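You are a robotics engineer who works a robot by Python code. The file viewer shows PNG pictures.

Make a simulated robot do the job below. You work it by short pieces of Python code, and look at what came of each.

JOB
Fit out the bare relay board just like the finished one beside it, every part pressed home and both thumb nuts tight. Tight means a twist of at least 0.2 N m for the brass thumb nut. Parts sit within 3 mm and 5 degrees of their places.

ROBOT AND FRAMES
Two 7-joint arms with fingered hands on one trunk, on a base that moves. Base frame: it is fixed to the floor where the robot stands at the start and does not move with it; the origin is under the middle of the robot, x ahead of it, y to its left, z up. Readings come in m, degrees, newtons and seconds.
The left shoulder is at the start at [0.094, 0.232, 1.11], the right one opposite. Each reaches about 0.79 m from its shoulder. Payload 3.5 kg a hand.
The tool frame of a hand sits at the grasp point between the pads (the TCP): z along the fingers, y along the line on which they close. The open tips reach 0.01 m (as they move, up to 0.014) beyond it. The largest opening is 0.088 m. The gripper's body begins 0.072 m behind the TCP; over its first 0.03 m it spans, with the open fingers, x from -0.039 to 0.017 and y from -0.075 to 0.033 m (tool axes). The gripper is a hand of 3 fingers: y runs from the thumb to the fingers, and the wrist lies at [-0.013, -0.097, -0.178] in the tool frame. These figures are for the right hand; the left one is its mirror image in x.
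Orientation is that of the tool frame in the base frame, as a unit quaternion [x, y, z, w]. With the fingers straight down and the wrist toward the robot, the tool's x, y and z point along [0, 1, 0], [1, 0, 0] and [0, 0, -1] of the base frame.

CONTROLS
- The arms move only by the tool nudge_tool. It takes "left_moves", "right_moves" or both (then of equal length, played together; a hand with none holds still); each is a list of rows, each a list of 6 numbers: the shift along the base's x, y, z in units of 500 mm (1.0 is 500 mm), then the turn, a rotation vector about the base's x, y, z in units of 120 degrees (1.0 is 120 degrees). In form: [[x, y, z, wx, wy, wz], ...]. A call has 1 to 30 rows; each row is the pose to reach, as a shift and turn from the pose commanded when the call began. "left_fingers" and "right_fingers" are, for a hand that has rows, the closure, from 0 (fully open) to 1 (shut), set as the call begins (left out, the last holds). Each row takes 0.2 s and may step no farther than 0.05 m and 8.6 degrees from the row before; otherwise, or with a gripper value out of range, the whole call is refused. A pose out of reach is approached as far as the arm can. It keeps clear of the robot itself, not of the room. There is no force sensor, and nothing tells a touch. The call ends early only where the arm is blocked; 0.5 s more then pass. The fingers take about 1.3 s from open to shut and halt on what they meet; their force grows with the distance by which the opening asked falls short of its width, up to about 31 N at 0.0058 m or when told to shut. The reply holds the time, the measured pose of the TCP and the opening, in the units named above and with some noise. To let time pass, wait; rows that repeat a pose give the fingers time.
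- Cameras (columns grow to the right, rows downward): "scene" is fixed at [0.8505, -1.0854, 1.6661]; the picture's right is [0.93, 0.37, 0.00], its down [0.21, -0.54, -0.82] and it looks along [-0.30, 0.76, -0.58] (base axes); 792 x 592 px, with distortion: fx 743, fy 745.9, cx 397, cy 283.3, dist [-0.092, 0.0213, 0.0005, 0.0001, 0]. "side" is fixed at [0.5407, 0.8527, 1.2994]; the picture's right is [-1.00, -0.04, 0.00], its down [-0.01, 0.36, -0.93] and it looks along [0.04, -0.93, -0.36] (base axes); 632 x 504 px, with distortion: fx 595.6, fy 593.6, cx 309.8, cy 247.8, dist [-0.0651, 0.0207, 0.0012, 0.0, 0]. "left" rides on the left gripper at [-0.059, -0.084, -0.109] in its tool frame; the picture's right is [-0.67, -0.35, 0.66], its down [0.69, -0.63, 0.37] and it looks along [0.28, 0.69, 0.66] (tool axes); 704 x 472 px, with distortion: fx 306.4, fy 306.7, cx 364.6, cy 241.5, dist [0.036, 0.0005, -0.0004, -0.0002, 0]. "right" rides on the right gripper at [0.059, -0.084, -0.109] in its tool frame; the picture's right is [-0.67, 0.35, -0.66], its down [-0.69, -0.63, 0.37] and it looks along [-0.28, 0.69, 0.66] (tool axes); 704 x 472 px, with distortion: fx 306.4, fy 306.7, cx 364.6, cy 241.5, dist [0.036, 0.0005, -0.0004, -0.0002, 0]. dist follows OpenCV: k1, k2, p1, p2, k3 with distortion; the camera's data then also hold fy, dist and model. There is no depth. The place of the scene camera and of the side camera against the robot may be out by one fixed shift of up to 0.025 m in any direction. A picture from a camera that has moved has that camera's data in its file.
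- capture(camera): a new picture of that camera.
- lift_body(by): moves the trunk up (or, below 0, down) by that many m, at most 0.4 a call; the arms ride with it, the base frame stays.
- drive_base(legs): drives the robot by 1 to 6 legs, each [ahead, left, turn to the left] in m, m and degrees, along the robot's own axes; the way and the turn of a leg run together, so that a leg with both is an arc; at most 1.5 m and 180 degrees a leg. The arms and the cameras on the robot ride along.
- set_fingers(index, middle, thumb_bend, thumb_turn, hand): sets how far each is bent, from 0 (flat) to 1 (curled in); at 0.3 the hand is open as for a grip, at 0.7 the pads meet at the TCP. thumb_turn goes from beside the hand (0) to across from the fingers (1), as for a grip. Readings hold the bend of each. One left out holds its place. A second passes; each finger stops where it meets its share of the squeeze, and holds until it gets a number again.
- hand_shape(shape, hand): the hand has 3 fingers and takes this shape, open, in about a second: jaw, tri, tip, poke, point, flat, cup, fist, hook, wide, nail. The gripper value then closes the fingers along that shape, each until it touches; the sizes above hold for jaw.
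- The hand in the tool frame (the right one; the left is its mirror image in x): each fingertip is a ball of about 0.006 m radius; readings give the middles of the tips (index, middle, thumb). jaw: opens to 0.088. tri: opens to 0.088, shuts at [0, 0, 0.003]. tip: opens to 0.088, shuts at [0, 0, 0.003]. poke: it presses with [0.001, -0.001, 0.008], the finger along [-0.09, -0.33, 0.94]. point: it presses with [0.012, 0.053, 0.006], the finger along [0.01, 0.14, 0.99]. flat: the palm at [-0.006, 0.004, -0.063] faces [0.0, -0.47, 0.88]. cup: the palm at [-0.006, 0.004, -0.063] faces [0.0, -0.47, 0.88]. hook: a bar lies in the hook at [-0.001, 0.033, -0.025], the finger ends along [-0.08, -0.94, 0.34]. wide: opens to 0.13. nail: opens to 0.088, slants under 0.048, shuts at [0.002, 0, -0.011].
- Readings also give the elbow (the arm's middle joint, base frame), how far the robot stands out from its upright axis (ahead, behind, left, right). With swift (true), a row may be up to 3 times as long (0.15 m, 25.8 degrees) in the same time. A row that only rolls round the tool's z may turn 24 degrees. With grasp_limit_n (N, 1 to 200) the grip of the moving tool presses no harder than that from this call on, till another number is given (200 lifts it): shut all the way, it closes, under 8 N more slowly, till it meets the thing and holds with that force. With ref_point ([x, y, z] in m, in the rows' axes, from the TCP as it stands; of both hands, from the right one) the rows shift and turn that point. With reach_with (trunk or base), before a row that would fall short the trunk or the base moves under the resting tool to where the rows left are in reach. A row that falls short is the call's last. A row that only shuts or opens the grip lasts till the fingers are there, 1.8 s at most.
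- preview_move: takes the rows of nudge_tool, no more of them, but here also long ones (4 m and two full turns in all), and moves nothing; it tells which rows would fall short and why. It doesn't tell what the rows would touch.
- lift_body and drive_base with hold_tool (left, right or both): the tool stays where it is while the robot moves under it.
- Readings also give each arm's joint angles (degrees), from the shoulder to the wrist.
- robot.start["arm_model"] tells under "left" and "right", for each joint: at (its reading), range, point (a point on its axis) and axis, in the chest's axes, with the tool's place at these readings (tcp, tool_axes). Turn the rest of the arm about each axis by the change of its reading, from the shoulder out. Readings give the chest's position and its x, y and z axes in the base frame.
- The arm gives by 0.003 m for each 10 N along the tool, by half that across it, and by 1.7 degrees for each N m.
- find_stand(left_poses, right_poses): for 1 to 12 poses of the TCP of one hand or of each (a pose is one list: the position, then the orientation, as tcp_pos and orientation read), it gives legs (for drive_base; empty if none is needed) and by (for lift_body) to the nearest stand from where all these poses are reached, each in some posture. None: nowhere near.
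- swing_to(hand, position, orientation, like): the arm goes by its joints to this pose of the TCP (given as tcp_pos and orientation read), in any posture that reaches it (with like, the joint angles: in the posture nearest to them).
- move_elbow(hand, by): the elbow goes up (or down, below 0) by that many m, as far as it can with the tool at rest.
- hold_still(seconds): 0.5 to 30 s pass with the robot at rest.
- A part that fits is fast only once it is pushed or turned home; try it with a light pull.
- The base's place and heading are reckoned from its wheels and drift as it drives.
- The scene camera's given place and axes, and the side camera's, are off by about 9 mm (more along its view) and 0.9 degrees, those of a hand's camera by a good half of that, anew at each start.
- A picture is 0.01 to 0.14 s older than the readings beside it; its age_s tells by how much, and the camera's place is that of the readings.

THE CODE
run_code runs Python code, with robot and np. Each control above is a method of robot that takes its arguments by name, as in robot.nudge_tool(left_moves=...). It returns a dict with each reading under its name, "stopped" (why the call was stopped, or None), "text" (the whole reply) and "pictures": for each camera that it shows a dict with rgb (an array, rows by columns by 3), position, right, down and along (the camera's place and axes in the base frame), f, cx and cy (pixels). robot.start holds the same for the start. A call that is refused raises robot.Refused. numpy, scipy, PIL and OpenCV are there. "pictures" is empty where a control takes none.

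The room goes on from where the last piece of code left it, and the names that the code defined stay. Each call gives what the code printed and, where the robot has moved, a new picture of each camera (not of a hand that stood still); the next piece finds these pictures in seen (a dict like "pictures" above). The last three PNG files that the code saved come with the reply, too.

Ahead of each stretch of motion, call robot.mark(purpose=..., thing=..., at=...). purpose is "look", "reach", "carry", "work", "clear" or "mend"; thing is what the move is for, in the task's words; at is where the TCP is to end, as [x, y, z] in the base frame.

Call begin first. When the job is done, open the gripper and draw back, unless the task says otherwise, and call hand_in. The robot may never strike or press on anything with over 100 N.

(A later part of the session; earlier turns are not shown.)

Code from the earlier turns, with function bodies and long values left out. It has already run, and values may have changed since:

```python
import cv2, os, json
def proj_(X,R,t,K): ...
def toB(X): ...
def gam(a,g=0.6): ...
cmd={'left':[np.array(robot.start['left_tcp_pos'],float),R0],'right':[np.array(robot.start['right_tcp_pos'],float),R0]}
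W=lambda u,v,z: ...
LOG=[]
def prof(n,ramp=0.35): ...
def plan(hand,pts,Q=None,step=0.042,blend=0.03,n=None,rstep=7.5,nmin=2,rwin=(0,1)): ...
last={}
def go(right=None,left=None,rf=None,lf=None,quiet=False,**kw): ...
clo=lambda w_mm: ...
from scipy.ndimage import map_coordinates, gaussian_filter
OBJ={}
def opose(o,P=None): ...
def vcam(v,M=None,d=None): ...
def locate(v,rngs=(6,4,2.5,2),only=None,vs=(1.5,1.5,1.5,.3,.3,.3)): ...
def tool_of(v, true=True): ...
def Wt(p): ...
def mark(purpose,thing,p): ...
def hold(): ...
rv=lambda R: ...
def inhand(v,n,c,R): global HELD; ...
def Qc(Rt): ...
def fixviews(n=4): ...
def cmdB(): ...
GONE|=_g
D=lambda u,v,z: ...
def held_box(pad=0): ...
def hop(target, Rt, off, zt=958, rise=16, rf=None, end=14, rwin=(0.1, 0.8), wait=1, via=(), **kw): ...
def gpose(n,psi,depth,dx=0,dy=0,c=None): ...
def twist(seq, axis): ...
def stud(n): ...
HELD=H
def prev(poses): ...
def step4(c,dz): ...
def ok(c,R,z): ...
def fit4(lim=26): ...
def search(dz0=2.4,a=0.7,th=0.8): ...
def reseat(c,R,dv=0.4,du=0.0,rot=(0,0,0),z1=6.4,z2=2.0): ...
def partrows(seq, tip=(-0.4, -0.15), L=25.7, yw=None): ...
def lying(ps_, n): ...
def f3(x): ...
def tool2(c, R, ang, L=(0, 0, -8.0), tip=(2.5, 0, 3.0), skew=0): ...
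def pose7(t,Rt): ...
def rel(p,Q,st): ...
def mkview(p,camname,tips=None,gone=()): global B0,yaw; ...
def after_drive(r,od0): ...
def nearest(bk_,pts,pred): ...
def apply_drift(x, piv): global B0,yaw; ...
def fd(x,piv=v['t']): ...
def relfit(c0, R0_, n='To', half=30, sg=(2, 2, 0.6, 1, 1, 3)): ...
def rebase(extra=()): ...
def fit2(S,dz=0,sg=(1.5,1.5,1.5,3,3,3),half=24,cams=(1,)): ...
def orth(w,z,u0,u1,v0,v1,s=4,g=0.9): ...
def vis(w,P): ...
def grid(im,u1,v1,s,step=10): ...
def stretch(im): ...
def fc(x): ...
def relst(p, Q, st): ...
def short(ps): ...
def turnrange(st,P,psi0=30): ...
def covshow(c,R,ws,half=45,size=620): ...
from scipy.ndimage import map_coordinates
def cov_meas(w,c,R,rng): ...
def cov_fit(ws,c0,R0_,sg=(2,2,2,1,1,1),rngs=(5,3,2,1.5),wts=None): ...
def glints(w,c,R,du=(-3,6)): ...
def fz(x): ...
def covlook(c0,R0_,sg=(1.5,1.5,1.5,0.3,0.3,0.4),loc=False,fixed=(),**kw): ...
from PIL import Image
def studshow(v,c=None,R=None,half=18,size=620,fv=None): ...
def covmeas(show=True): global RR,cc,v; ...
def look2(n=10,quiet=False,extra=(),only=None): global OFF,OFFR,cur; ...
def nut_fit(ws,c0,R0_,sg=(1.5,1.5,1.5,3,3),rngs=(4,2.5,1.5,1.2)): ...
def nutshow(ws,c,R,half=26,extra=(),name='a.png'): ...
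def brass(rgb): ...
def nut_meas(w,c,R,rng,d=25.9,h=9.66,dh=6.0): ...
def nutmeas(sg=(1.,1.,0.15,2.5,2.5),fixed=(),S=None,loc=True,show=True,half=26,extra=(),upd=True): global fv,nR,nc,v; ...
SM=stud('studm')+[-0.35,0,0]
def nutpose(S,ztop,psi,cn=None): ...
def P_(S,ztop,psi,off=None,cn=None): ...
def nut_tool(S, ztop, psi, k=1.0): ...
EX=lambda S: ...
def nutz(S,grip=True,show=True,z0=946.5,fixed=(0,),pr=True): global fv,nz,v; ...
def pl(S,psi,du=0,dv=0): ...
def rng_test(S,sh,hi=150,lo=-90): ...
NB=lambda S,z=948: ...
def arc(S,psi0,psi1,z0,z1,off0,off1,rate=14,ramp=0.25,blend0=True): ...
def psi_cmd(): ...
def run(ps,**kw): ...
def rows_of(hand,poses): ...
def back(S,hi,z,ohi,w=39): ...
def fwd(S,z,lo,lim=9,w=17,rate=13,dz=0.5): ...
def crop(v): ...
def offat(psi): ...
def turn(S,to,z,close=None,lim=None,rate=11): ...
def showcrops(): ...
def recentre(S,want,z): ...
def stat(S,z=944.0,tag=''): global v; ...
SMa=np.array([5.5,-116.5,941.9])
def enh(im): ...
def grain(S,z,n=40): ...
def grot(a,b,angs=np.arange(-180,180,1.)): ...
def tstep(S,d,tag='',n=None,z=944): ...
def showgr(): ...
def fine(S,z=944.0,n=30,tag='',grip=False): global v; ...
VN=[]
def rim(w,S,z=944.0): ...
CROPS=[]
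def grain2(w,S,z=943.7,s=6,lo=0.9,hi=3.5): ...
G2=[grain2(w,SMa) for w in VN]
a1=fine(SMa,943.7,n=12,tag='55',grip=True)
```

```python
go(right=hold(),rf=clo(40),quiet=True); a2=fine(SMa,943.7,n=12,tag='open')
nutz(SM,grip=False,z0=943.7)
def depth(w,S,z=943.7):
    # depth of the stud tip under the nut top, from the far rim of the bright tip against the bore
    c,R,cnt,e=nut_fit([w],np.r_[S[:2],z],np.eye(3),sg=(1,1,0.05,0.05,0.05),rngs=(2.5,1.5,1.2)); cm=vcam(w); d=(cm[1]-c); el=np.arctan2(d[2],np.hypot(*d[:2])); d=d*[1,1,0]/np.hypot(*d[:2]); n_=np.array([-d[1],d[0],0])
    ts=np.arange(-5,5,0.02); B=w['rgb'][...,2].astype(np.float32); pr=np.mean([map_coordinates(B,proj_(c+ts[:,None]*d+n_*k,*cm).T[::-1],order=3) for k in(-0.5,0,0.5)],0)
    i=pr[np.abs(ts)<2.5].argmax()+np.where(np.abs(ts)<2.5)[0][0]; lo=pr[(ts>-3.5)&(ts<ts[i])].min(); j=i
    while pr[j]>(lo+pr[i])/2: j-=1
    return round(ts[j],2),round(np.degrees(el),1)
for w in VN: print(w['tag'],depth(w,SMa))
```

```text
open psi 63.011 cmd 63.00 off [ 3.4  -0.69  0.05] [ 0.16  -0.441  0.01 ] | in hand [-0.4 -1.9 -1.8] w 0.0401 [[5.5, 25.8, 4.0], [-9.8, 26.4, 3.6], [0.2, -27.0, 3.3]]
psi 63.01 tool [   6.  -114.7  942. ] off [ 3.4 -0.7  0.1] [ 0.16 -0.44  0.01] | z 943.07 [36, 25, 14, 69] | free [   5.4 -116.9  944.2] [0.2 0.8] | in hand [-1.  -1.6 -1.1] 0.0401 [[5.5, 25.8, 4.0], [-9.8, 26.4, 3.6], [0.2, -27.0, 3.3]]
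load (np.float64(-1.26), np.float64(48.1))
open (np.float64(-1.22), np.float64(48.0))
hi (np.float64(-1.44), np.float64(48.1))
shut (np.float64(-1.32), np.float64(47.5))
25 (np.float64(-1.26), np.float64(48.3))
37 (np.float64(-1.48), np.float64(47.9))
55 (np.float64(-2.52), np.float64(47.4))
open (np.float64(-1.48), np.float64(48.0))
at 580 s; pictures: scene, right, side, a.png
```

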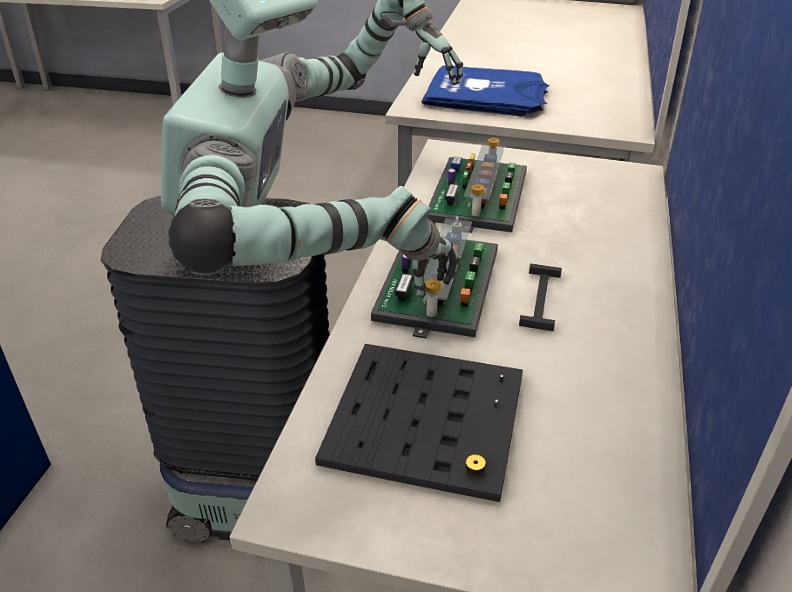

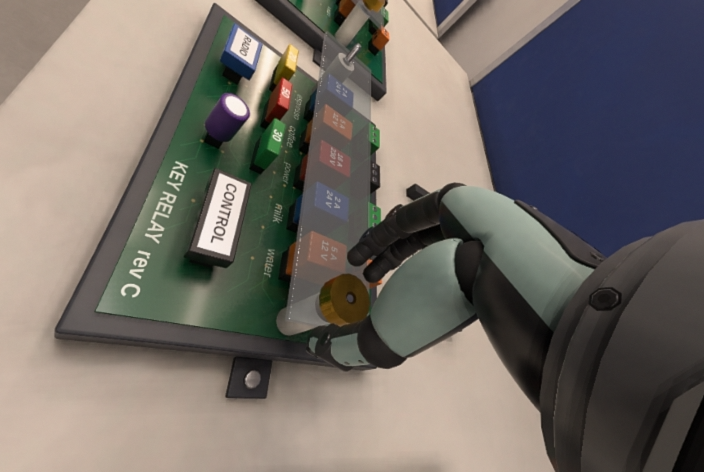

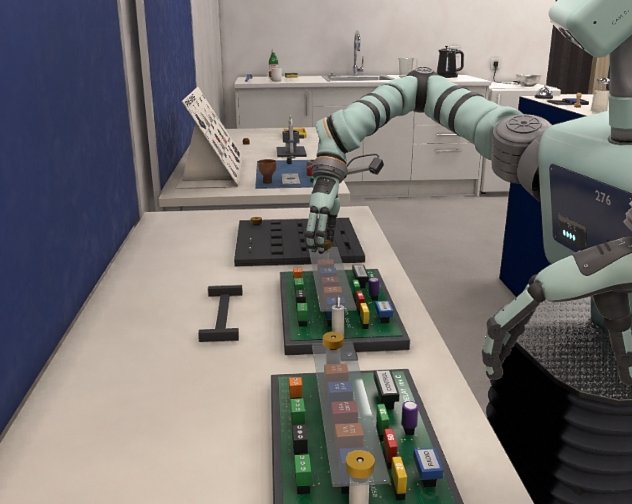

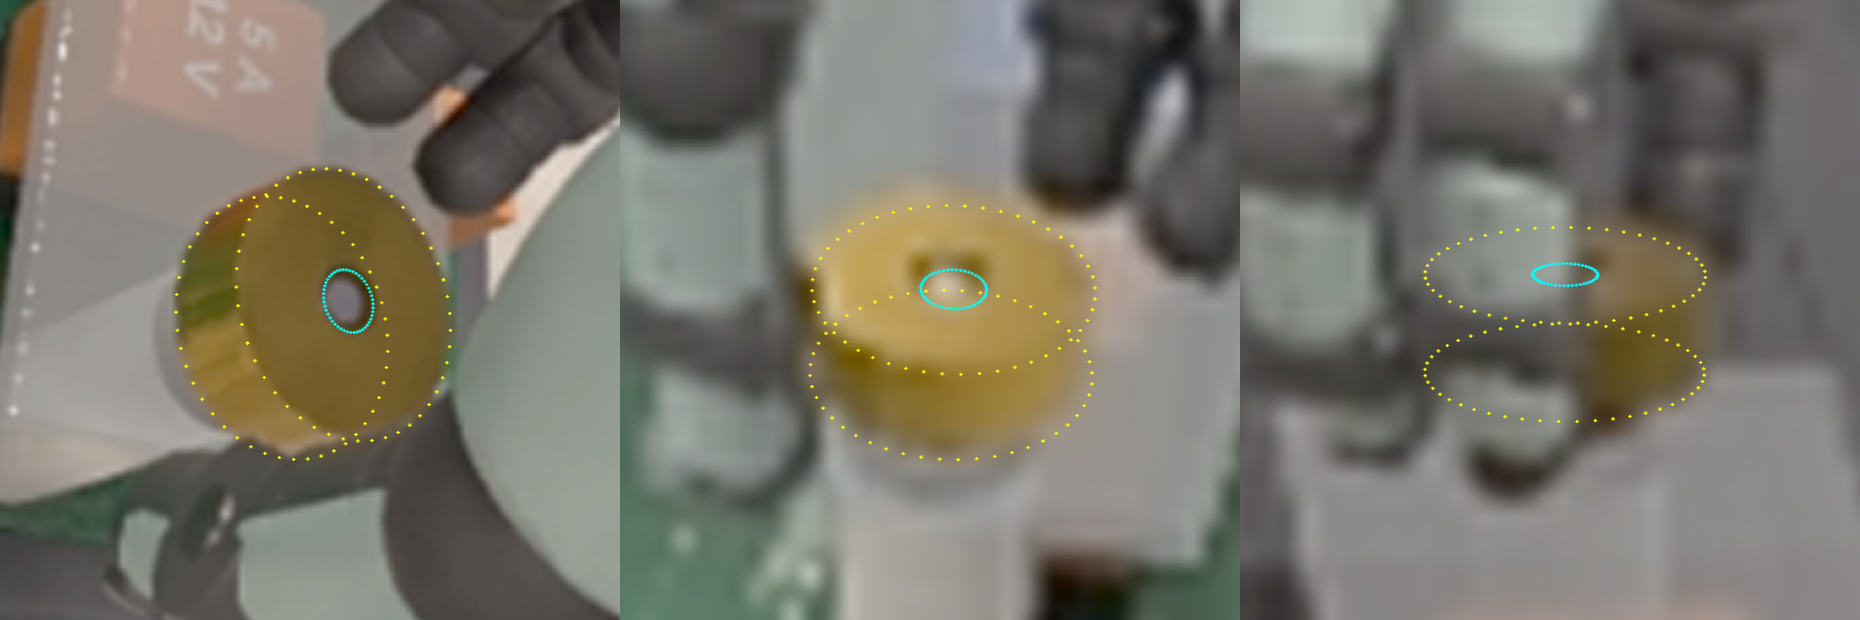

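```python
def view_of(r,S,z=943.7):
    p_=dict(r['pictures']['right']); p_['r']={k:x for k,x in r.items() if k!='pictures'}; p_['f32']=p_['rgb'].astype(np.float32)
    w=mkview(p_,'right',r['right_fingertips'],GONE); w['extra']=NB(S,z); w['tips']=np.array(r['right_fingertips'])*1000
    st=locate(w,rngs=(6,4,3,2,1.5),only=None,vs=(.9,.9,.9,.15,.15,.15)); w['t'],w['Rt']=tool_of(w); w['age']=p_.get('age_s'); w['st']=st; return w
def wrench(wl,wf,S,z=943.7):
    d=wl['t']-wf['t']; F=np.r_[d[:2]/0.15,d[2]/0.3]; dr=rv(wl['Rt']@wf['Rt'].T); M=dr/1.7; arm=(np.r_[S[:2],z-5]-wl['t'])/1000
    return 'force %s N, rot %s deg, twist about the stud %.3f N m, nut in hand %s'%(F.round(1),dr.round(3),(M-np.cross(arm,F))[2],(wl['Rt'].T@(np.r_[S[:2],z]-wl['t'])).round(1))
def crank(S,angs=(13,26),lim=28,w=15,z=943.7):
    t0=last['time_s']; ps=hold()+twist([(-a_,0,0,0) for a_ in angs],np.r_[S[:2],z])
    r=run(ps,rf=clo(w),grasp_limit_n=lim,quiet=True); t1=r['time_s']; tips=(np.array(r['right_fingertips'])*1000).round(1).tolist()
    r2=robot.capture(camera='right'); r2={**r,**r2}
    r3=go(right=hold(),rf=clo(38),quiet=True)
    w1=view_of(r,S,z); w2=view_of(r2,S,z); wf=fine(S,z,n=12,tag='open'); CROPS.insert(-1,crop(w1))
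    print('t',t0,t1,r2.get('time_s'),r3['time_s'],'tips',tips,w1['age'],w1['st']); print(' first :',wrench(w1,wf,S,z)); print(' second:',wrench(w2,wf,S,z)); print(' depth',depth(wf,S,z))
print(wrench(a1,a2,SMa)); print(wrench(VN[0],VN[1],SMa)); print(wrench(VN[3],VN[2],SMa))
crank(SMa); showcrops()
```

```text
force [-26.7  13.8  -0.5] N, rot [0.065 0.126 0.132] deg, twist about the stud 0.134 N m, nut in hand [-4.9 -1.9 -1.9]
force [-4.8 -4.7 -0.8] N, rot [ 0.01  -0.021  0.092] deg, twist about the stud 0.053 N m, nut in hand [ 0.3 -0.1 -1.8]
force [-15.6  -9.4  -1.7] N, rot [-0.005  0.029  0.142] deg, twist about the stud 0.096 N m, nut in hand [-3.1 -0.6 -2. ]
Traceback (most recent call last):
  File "code304", line 16, in <module>
    crank(SMa); showcrops()
    ~~~~~^^^^^
  File "code304", line 13, in crank
    w1=view_of(r,S,z); w2=view_of(r2,S,z); wf=fine(S,z,n=12,tag='open'); CROPS.insert(-1,crop(w1))
  File "code304", line 2, in view_of
    p_=dict(r['pictures']['right']); p_['r']={k:x for k,x in r.items() if k!='pictures'}; p_['f32']=p_['rgb'].astype(np.float32)
            ~~~~~~~~~~~~~^^^^^^^^^
KeyError: 'right'
at 583 s; pictures: scene, right, side
```

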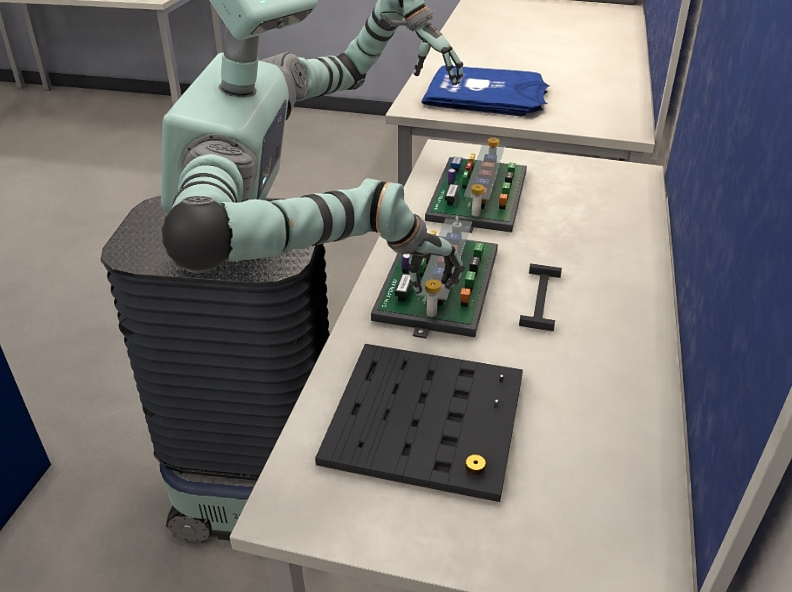

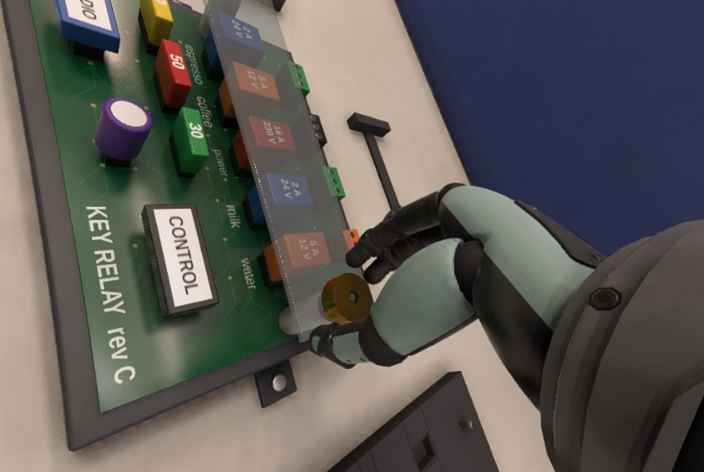

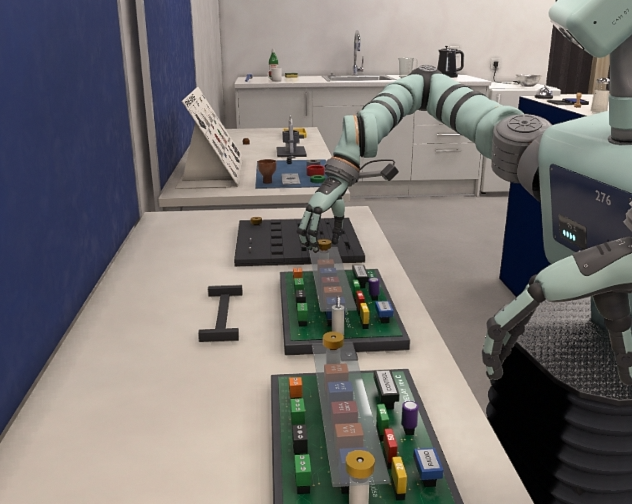

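```python
import sys,gc
for L_ in LOG[-2:]: print(L_['r']['time_s'],L_['e'].round(1),L_['er'].round(2),L_['r']['right_grip_width'],(np.array(L_['r']['right_fingertips'])*1000).round(1).tolist(),L_['r']['right_joint angles'])
def crank(S,angs=(13,26),lim=28,w=15,z=943.7):
    global WL,WF
    t0=last['time_s']; ps=hold()+twist([(-a_,0,0,0) for a_ in angs],np.r_[S[:2],z])
    r=run(ps,rf=clo(w),grasp_limit_n=lim,quiet=True); t1=r['time_s']; tips=(np.array(r['right_fingertips'])*1000).round(1).tolist()
    caps=[{**r,**robot.capture(camera='right')} for i in range(3)]; globals()['CAPS']=caps
    r3=go(right=hold(),rf=clo(38),quiet=True)
    WL=[view_of(x,S,z) for x in caps]; WF=fine(S,z,n=12,tag='open'); CROPS.insert(-1,crop(WL[0]))
    print('t',t0,t1,[x.get('time_s') for x in caps],r3['time_s'],'tips',tips)
    for w_ in WL: print('  ',w_['age'],w_['st'],wrench(w_,WF,S,z))
    print(' depth',depth(WF,S,z))
wf=fine(SMa,943.7,n=12,tag='open'); print(depth(wf,SMa))
r_=robot.capture(camera='right'); print(r_.keys(), {k:x for k,x in r_['pictures']['right'].items() if k!='rgb'})
```

```text
581.1 [ 0.5 -0.8 -0.5] [-0.1   0.06  0.47] 0.0168 [[7.1, 11.4, 2.3], [-9.4, 15.3, 3.0], [-2.3, -16.0, 2.2]] [89.5, 102.3, -80.0, 132.2, 94.0, -49.8, 43.1]
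583.0 [ 0.7 -0.6 -0.3] [-0.21 -0.14  0.26] 0.0369 [[4.1, 24.6, 4.4], [-9.5, 24.9, 3.0], [-1.2, -25.8, 2.7]] [89.5, 102.5, -80.0, 132.5, 93.7, -49.7, 43.4]
open psi 37.131 cmd 37.00 off [ 1.75 -0.56 -0.17] [-0.061 -0.336  0.131] | in hand [-1.5 -0.6 -2. ] w 0.0369 [[4.1, 24.6, 4.4], [-9.5, 24.9, 3.0], [-1.2, -25.8, 2.7]]
(np.float64(-1.38), np.float64(47.7))
dict_keys(['stopped', 'text', 'taken', 'pictures']) {'position': array([ 0.4627, -0.1561,  1.051 ]), 'right': array([ 0.7126, -0.2466,  0.6568]), 'down': array([ 0.0161, -0.9302, -0.3667]), 'along': array([ 0.7014,  0.2719, -0.6588]), 'f': 306.4, 'cx': 364.6, 'cy': 241.5, 'fy': 306.7, 'dist': array([ 0.036 ,  0.0005, -0.0004, -0.0002,  0.    ]), 'model': 'radial', 'age_s': 0.027}
at 583 s; pictures: none, as the robot has not moved
```

```python
crank(SMa,angs=(0,10,20,30)); showcrops()
```

```text
open psi 7.119 cmd 7.00 off [ 2.07 -1.11 -0.14] [-0.09  -0.11   0.118] | in hand [-0.9 -0.9 -1.9] w 0.0381 [[4.4, 25.6, 3.1], [-9.5, 25.3, 2.5], [-0.8, -26.1, 2.2]]
t 583.0 585.1 [585.1, 585.1, 585.1] 586.4 tips [[5.9, 13.3, 3.3], [-9.6, 15.9, 2.3], [-2.5, -16.6, 2.3]]
   0.02 (212, 0.11) force [-9.6  8.2 -0.6] N, rot [ 0.063 -0.045  0.458] deg, twist about the stud 0.285 N m, nut in hand [-2.3  0.4 -2.1]
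   0.02 (214, 0.11) force [-9.4  8.2 -0.7] N, rot [ 0.065 -0.044  0.462] deg, twist about the stud 0.288 N m, nut in hand [-2.3  0.4 -2.1]
   0.02 (211, 0.13) force [-9.7  8.2 -0.5] N, rot [ 0.06  -0.024  0.443] deg, twist about the stud 0.276 N m, nut in hand [-2.3  0.4 -2.1]
 depth (np.float64(-1.3), np.float64(48.0))
at 586 s; pictures: scene, right, side, a.png
```

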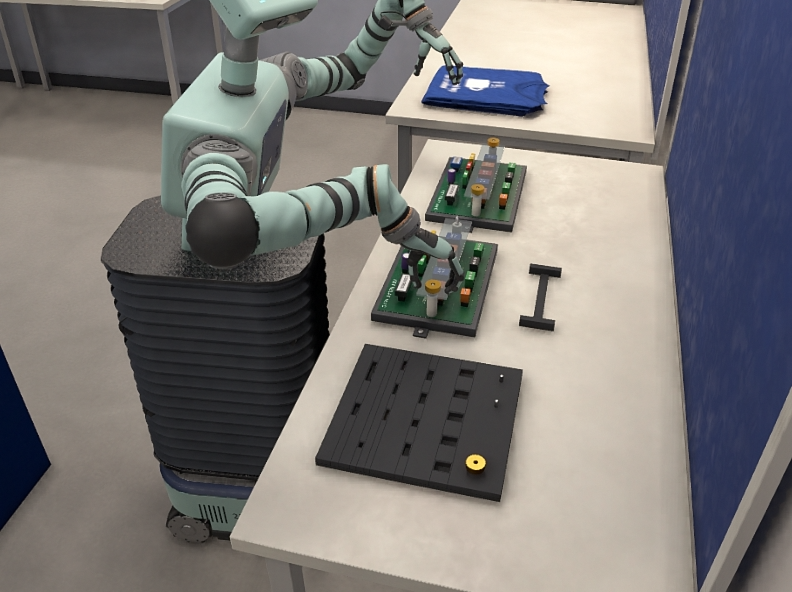

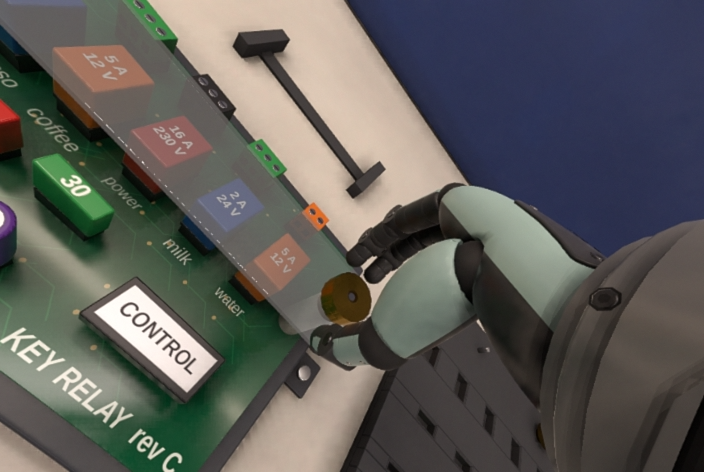

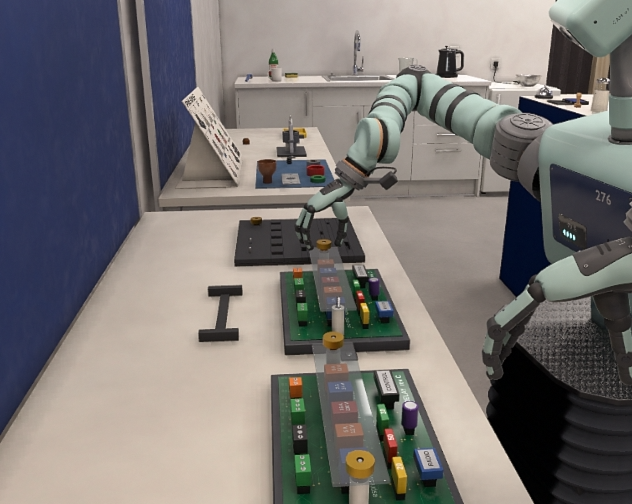

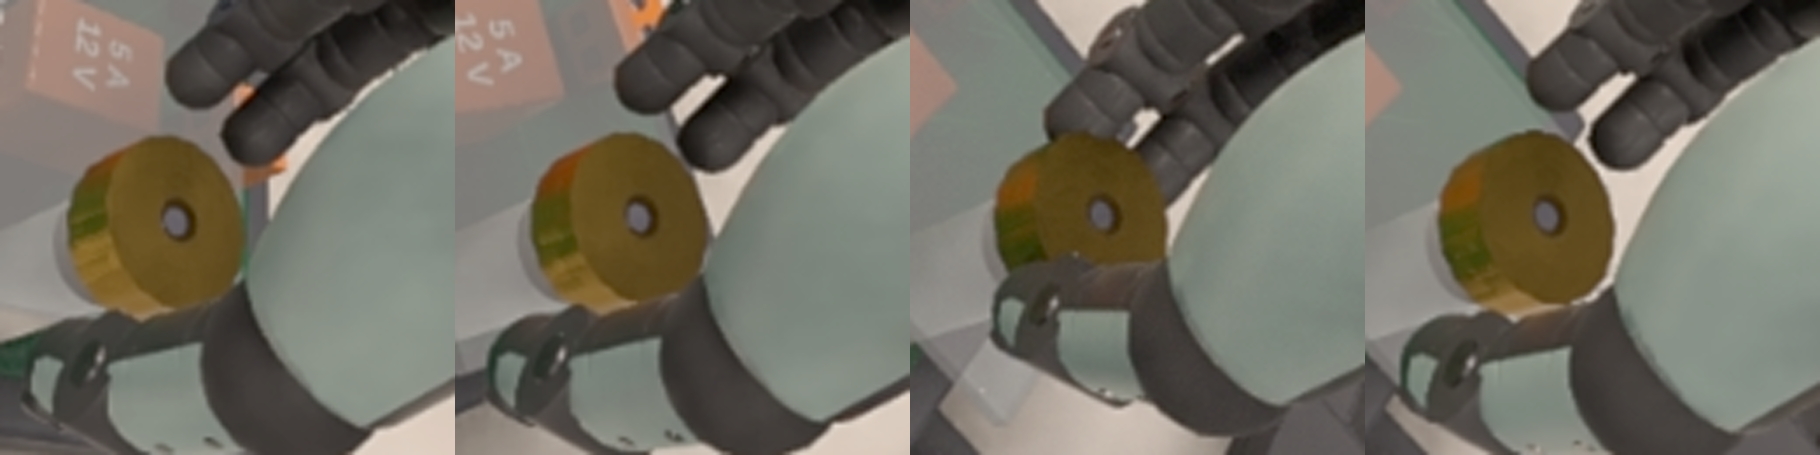

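```python
OFFT=np.array([1.8,-0.6,0.2]); OFFR=np.array([0.,-0.05,0.05])
for psi in (60,50,40,30):
    G,Rt=gpose('N2',psi,4.7,2.2,0.0)
    ps=hop(G,Rt,OFFT,zt=972,rise=20,end=0,wait=0); tx=prev(ps)
    print(psi,G.round(1),len(ps),tx[:150].replace('\n',' | '))
```

```text
60 [ 131.6 -426.8  889.5] 15 every row is in reach | right fingertips at the last pose, as now bent (base frame): [[0.729, -0.414, 0.885], [0.743, -0.42, 0.886], [0.714, -0.463, 0.8
50 [ 131.8 -426.4  889.5] 15 every row is in reach | right fingertips at the last pose, as now bent (base frame): [[0.734, -0.415, 0.885], [0.746, -0.423, 0.886], [0.711, -0.46, 0.8
40 [ 132.1 -426.2  889.5] 15 every row is in reach | right fingertips at the last pose, as now bent (base frame): [[0.738, -0.416, 0.885], [0.749, -0.427, 0.886], [0.707, -0.457, 0.
30 [ 132.4 -426.   889.5] 15 every row is in reach | right fingertips at the last pose, as now bent (base frame): [[0.742, -0.419, 0.885], [0.751, -0.431, 0.886], [0.704, -0.454, 0.
at 586 s; pictures: scene, side
```

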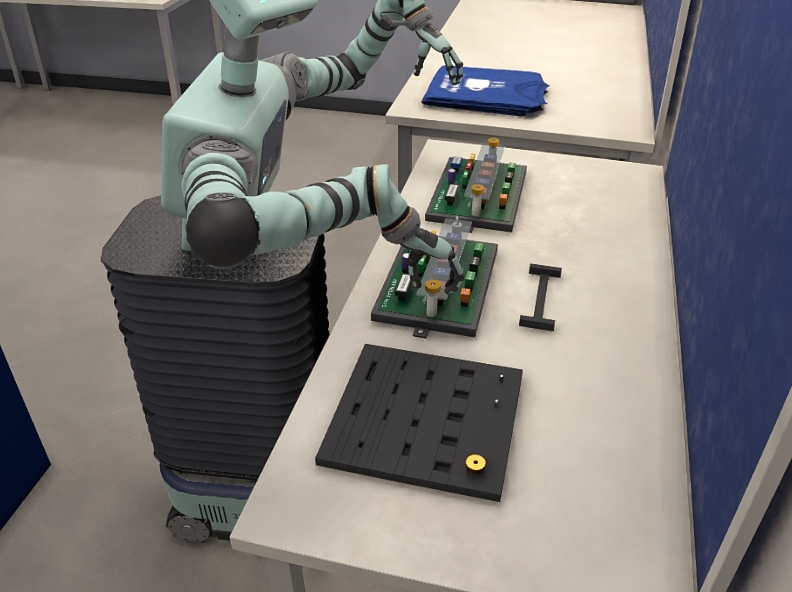

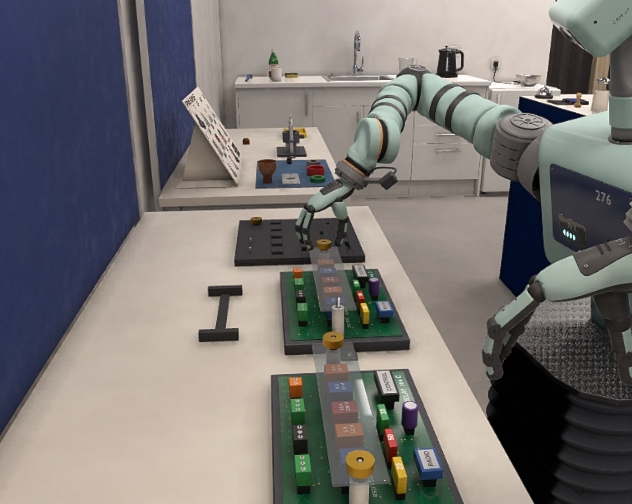

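```python
G,Rt=gpose('N2',45,4.7,2.4,-0.5)
ps=hop(G,Rt,OFFT,zt=972,rise=20,end=17,wait=0)
mark('reach','brass thumb nut',G); run(ps,rf=clo(42))
v=look2(); v['grip']=False
c0,R0_=opose(OBJ['N2'])[:2]; c,R,cnt,e=nut_fit([v],c0,R0_,sg=(2,2,0.1,0.3,0.3)); print(c0,c,cnt,e)
nutshow([v]+fixviews(8),c,R,half=30)
```

```text
t=590.4 stop None cmdB [ 129.7 -425.9  906.3] err [ 2.1  0.5 -1.2] rot [-0.36 -0.01  0.1 ] w 0.0413
look (95, 0.06) tool [ 132.3 -425.7  906.8] vis-nom [1.5 0.5 0.6] off [2.7 0.2 0.5] [-0.3  -0.25 -0.05]
[ 133.5064 -427.8546  891.1622] [ 133.5735 -427.8503  891.1622] [34, 23, 22, 72] 0.29
at 590 s; pictures: scene, right, side, a.png
```

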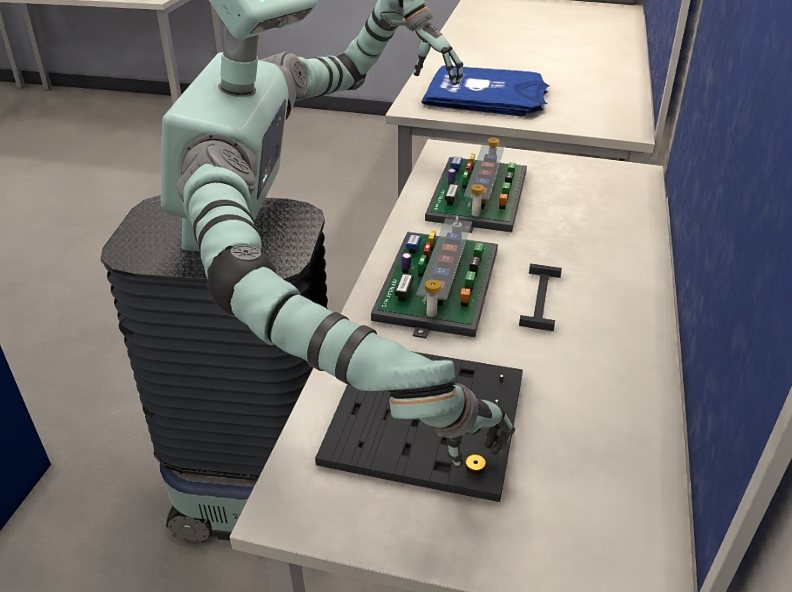

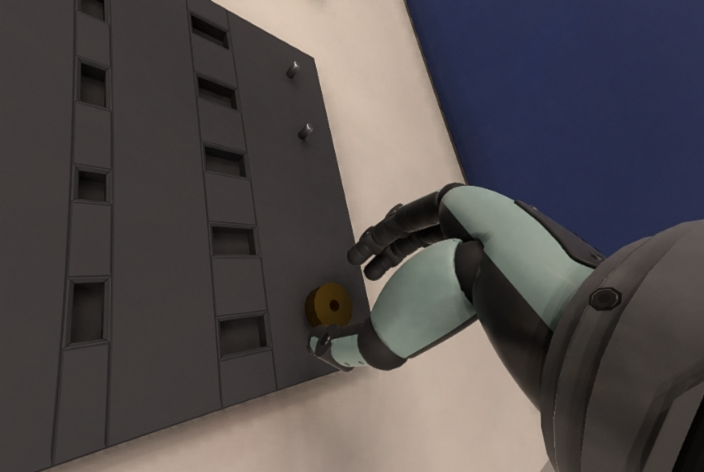

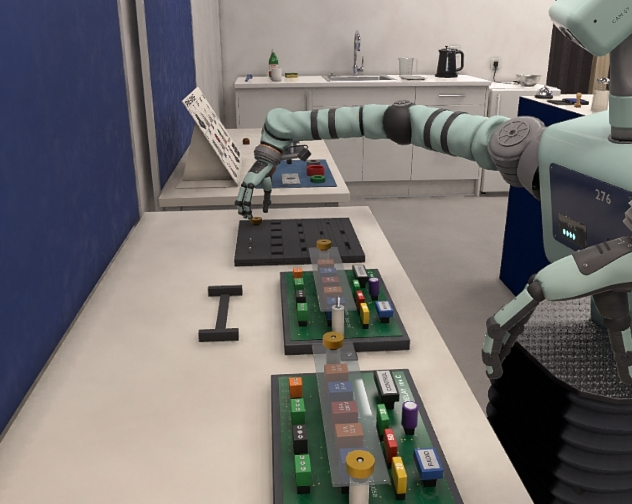

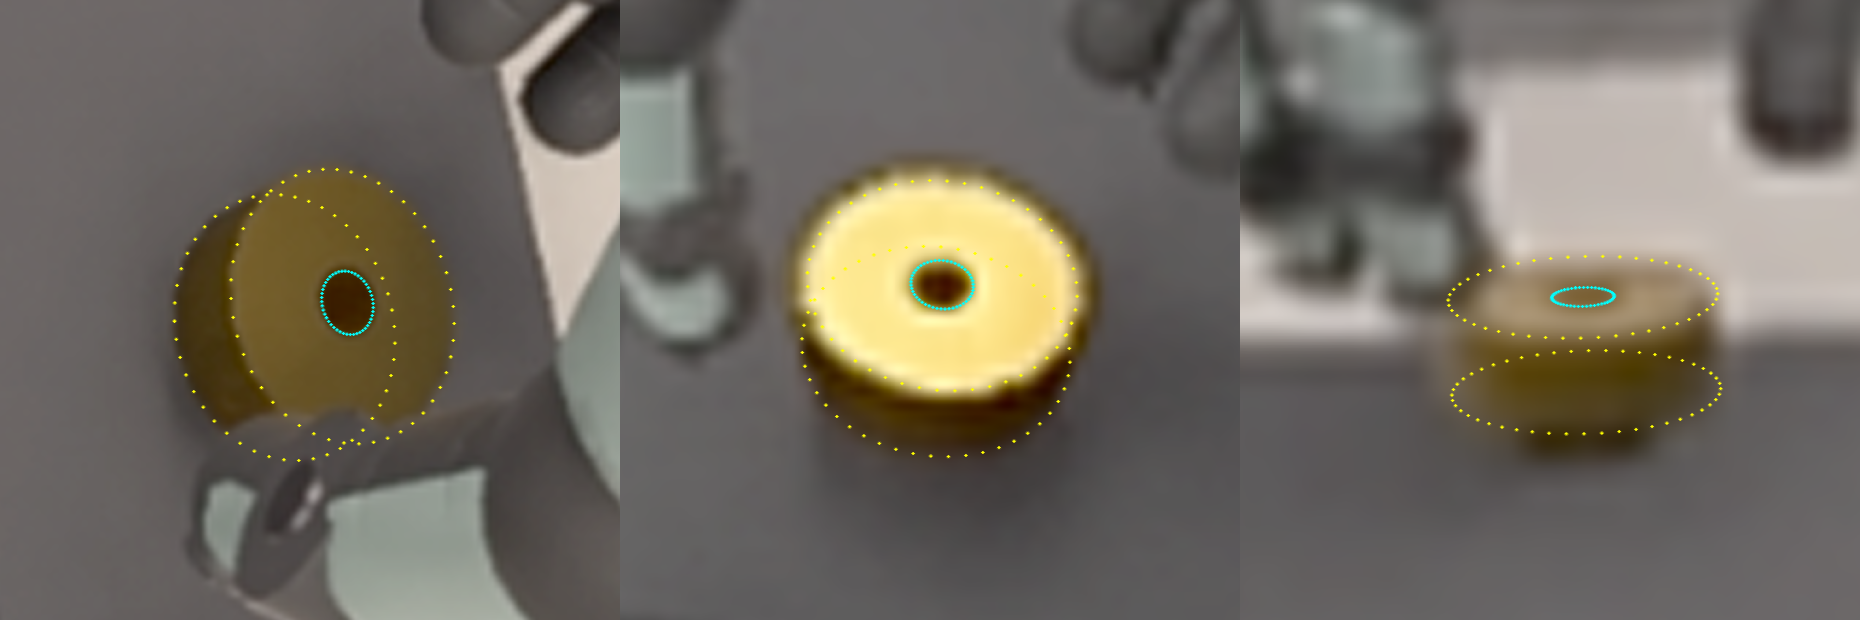

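```python
run(plan('right',[Wt(G)],Qc(Rt),n=4))
v=look2(); print('miss',(v['t']-G).round(2)); assert np.abs(v['t']-G).max()<1.6
go(right=hold(),rf=clo(17),grasp_limit_n=7); GONE.add('N2')
v=look2(); v['grip']=True; fv=fixviews(10); print(last['right_fingertips'])
c,R,cnt,e=nut_fit([v],c0,R0_,sg=(2,2,0.1,0.3,0.3)); c2,R2,cnt,e=nut_fit([v,fv[0]],c,R); print(c,c2,rv(R2),cnt,e)
inhand(v,'N2',c,np.eye(3)); print(HELD['c'])
nutshow([v]+fv,c,R)
```

```text
t=591.5 stop None cmdB [ 128.8 -426.7  888.9] err [ 1.2  0.3 -0.4] rot [-0.    0.11 -0.12] w 0.0413
look (80, 0.1) tool [ 131.3 -426.6  889. ] vis-nom [0.4 0.6 0. ] off [2.5 0.2 0.1] [ 0.01 -0.15 -0.16]
miss [-0.16 -0.06 -0.47]
t=592.8 stop None cmdB [ 128.8 -426.7  888.9] err [ 1.2  0.3 -0.3] rot [-0.    0.11 -0.12] w 0.0211
look (39, 0.06) tool [ 131.2 -426.5  889.3] vis-nom [0.3 0.7 0.2] off [2.5 0.2 0.3] [-0.05 -0.14 -0.18]
[[0.0046, 0.0133, 0.0023], [-0.0086, 0.0167, 0.0032], [-0.0004, -0.0168, 0.0016]]
[ 132.9077 -429.2246  891.167 ] [ 132.6635 -429.4649  891.1787] [ 1.578  -1.2293 -0.0004] [23, 9, 7, 72, 72, 72] 0.08
[-3.1017 -0.7378 -1.9202]
at 593 s; pictures: scene, right, side, a.png
```

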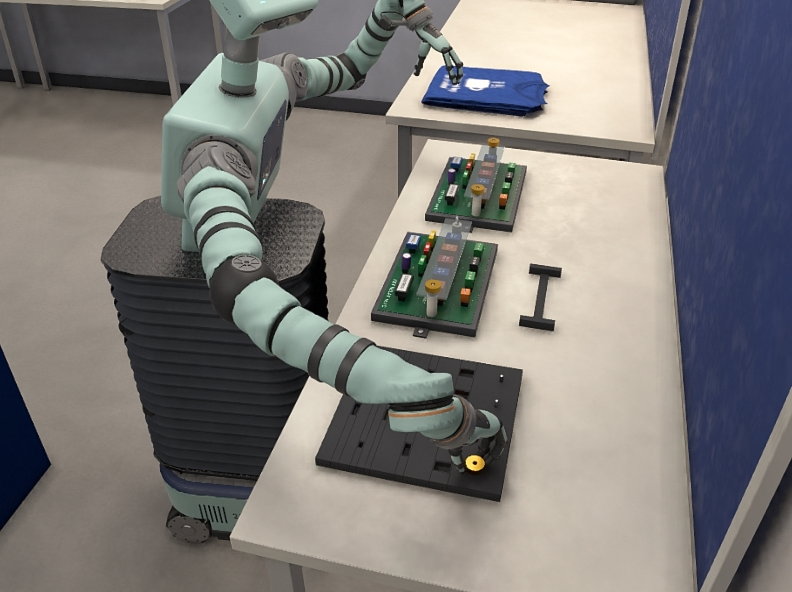

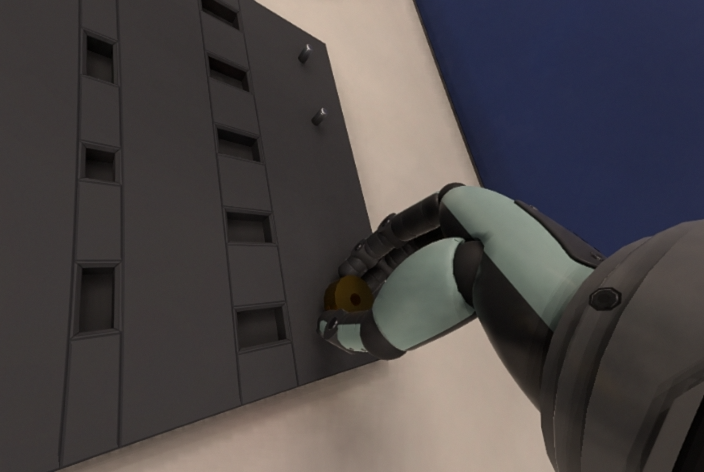

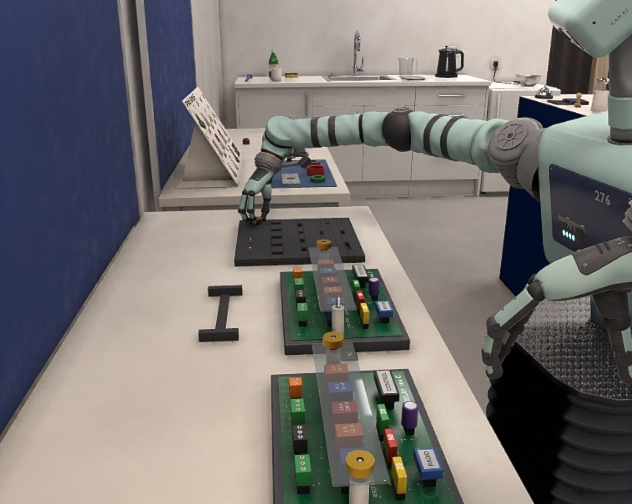

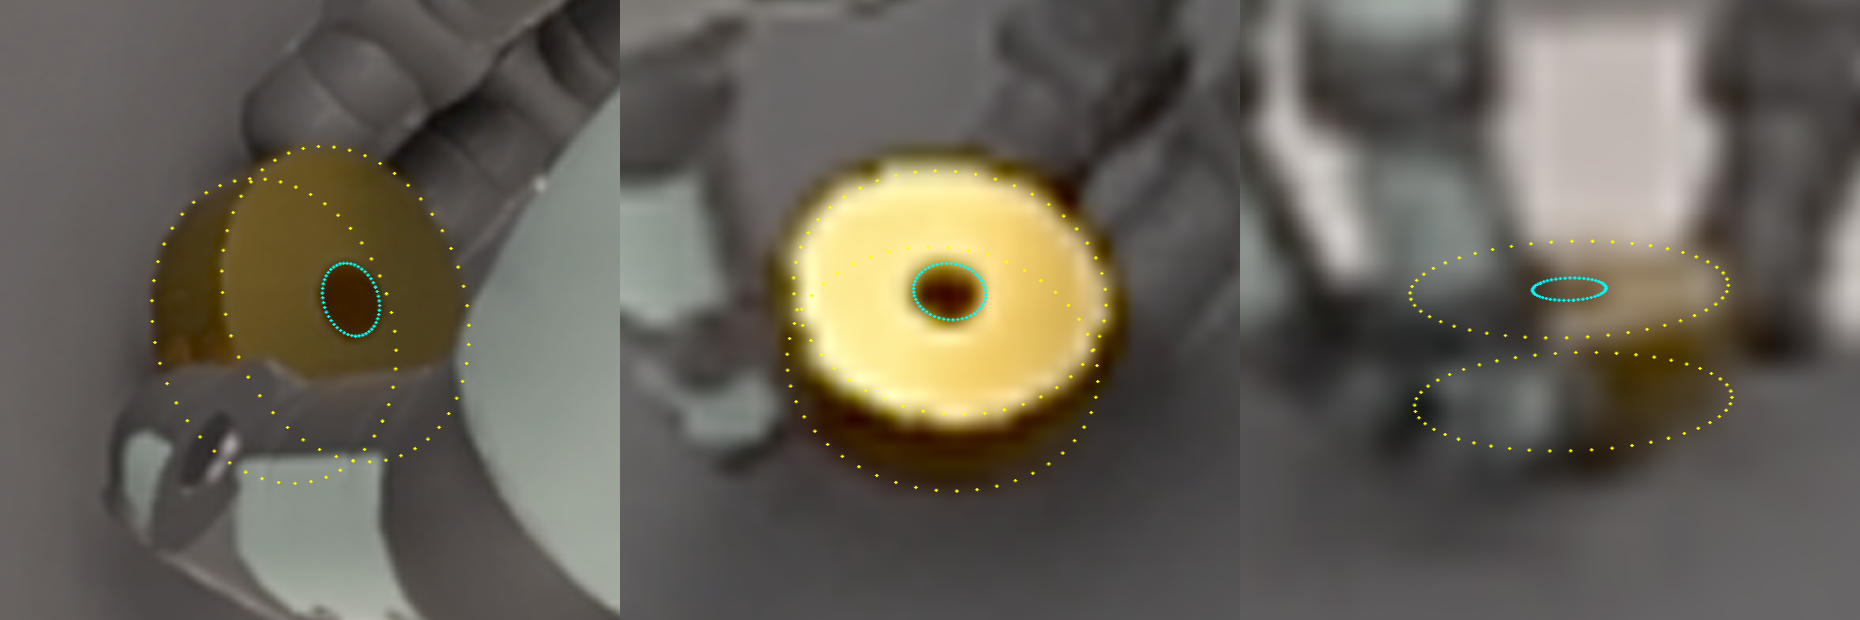

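```python
SP=stud('studp')+[-0.1,0,0]
mark('carry','brass thumb nut',nutpose(SP,948,135)[0])
p,Q=cmd['right']; go(right=[(p+D(0,0,z),Q) for z in(2,7,14,21,25)])
nutmeas()
OFFT=np.array([2.2,-0.9,0.1])
for hi in (150,142,135):
    pe,Qe=P_(SP,964,hi); c_=cmdB(); e_=toB(pe)[0]*1000
    ps=plan('right',[W(c_[0]-5,c_[1]+12,968),W(70,-120,982),W(e_[0]+15,e_[1]-45,980),pe],Qe,step=0.036,blend=0.04,rstep=6.5,rwin=(0.2,0.97))
    print(hi,len(ps),prev(ps)[:160].replace('\n',' | '))
    seq=ps[3::3][:-1]+[ps[-1]]+[P_(SP,947,x) for x in np.arange(hi,-76,-10.)]; seq=seq[:30]
    print('   ',len(seq),prev(seq)[:200].replace('\n',' | '))
```

```text
t=594.2 stop None cmdB [ 128.8 -426.7  913.9] err [ 2.4 -0.2 -0.2] rot [-0.    0.11 -0.12] w 0.0208
tool [ 132.1 -426.4  913.8] off [ 3.4  0.3 -0.1] [-0.   -0.1  -0.16] | nut [ 133.6 -429.4  915.7] axis tilt [-3.7 -0.5] [16, 9, 6, 72] 0.28 in hand [-3.16 -1.12 -1.93]  0.0208
150 29 every row is in reach | right fingertips at the last pose, as now bent (base frame): [[0.522, 0.08, 0.958], [0.526, 0.093, 0.958], [0.554, 0.071, 0.959]]
    30 every row is in reach | right fingertips at the last pose, as now bent (base frame): [[0.556, 0.077, 0.941], [0.548, 0.065, 0.941], [0.53, 0.095, 0.942]]
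142 26 every row is in reach | right fingertips at the last pose, as now bent (base frame): [[0.522, 0.082, 0.958], [0.528, 0.095, 0.958], [0.552, 0.07, 0.959]]
    30 every row is in reach | right fingertips at the last pose, as now bent (base frame): [[0.554, 0.072, 0.941], [0.543, 0.063, 0.941], [0.534, 0.097, 0.942]]
135 25 every row is in reach | right fingertips at the last pose, as now bent (base frame): [[0.523, 0.084, 0.958], [0.53, 0.096, 0.958], [0.551, 0.068, 0.959]]
    30 every row is in reach | right fingertips at the last pose, as now bent (base frame): [[0.553, 0.07, 0.941], [0.54, 0.063, 0.941], [0.536, 0.098, 0.942]]
at 594 s; pictures: scene, right, side, a.png
```

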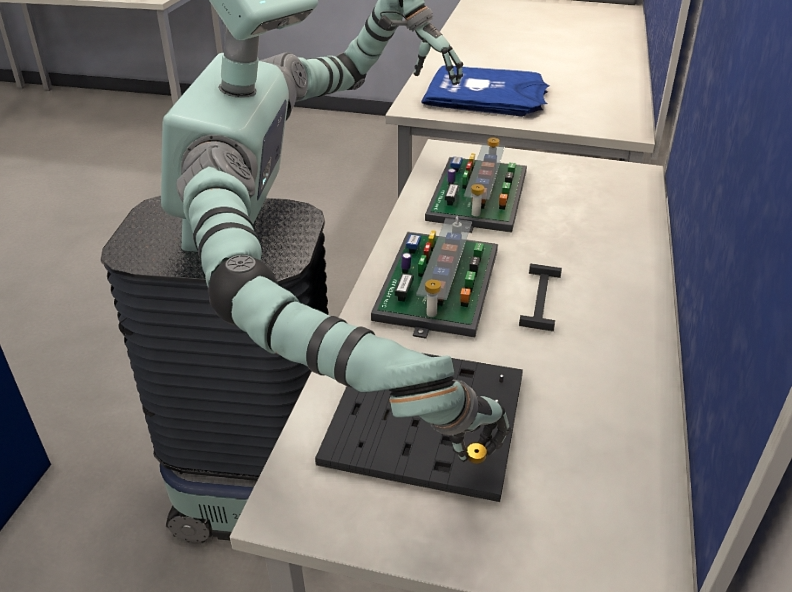

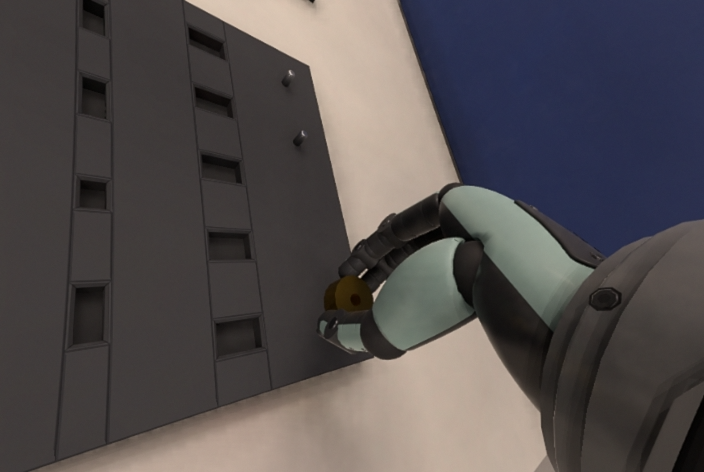

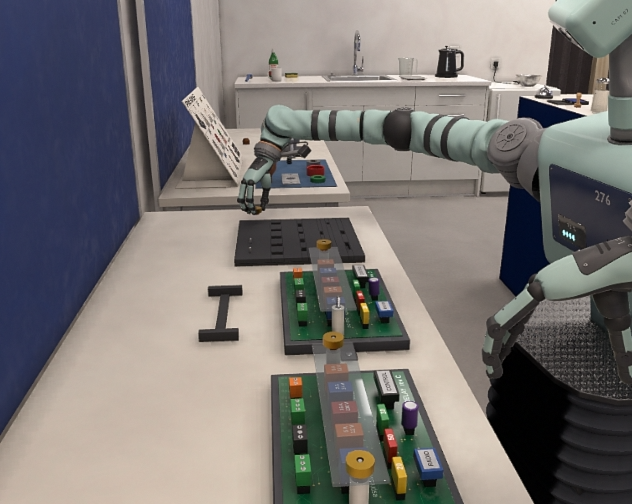

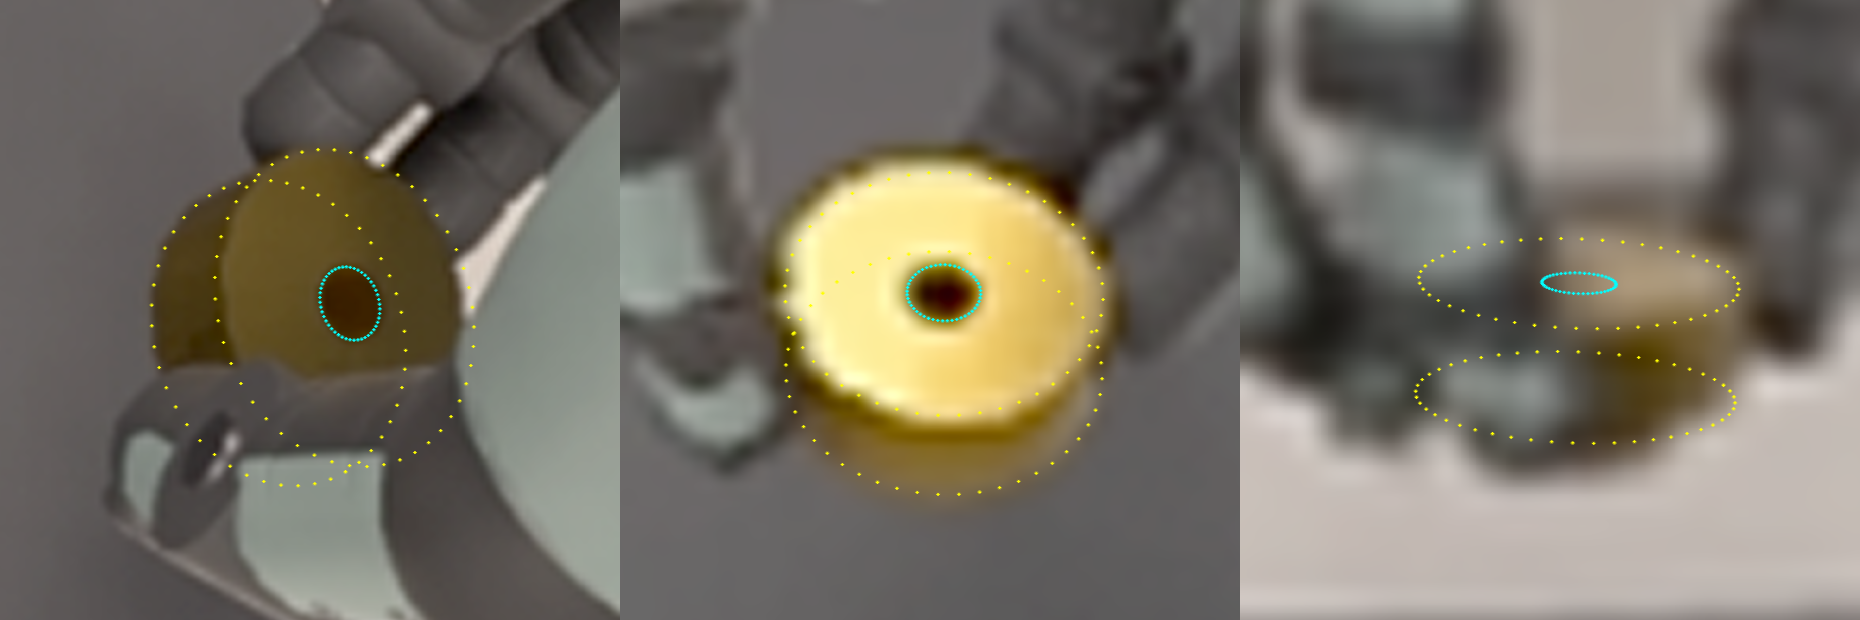

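```python
hi=140
pe,Qe=P_(SP,964,hi); c_=cmdB(); e_=toB(pe)[0]*1000
ps=plan('right',[W(c_[0]-5,c_[1]+12,968),W(70,-120,982),W(e_[0]+15,e_[1]-45,980),pe],Qe,step=0.036,blend=0.04,rstep=6.5,rwin=(0.2,0.97))
run(ps); print(last['right_joint angles'],last['right_fingertips'])
look2(extra=[held_box()])
nutmeas(S=SP,extra=EX(SP),half=40)
```

```text
t=600.5 stop None cmdB [  0.1 108.7 962. ] err [ 1.4 -0.1 -0.9] rot [ 0.19 -0.17 -0.02] w 0.0181
[85.3, 40.6, -50.4, 84.4, 152.4, -113.9, -30.2] [[0.0052, 0.0136, 0.0041], [-0.0091, 0.0161, 0.0037], [-0.0001, -0.0168, 0.0024]]
look (160, 0.25) tool [  6.7 111.3 961.9] vis-nom [5.6 2.5 0.3] off [ 6.6  2.6 -0.1] [-1.2   1.33  0.94]
tool [  5.6 108.6 961.3] off [ 5.5 -0.  -0.7] [0.36 1.17 0.7 ] | nut [  9.3 111.2 963.1] axis tilt [ 0.4 -3.4] [19, 9, 1, 72] 0.18 in hand [-4.3  -1.2  -1.95] | bottom-stud [4.   2.61 6.23] 0.0181
at 601 s; pictures: scene, right, side, a.png
```

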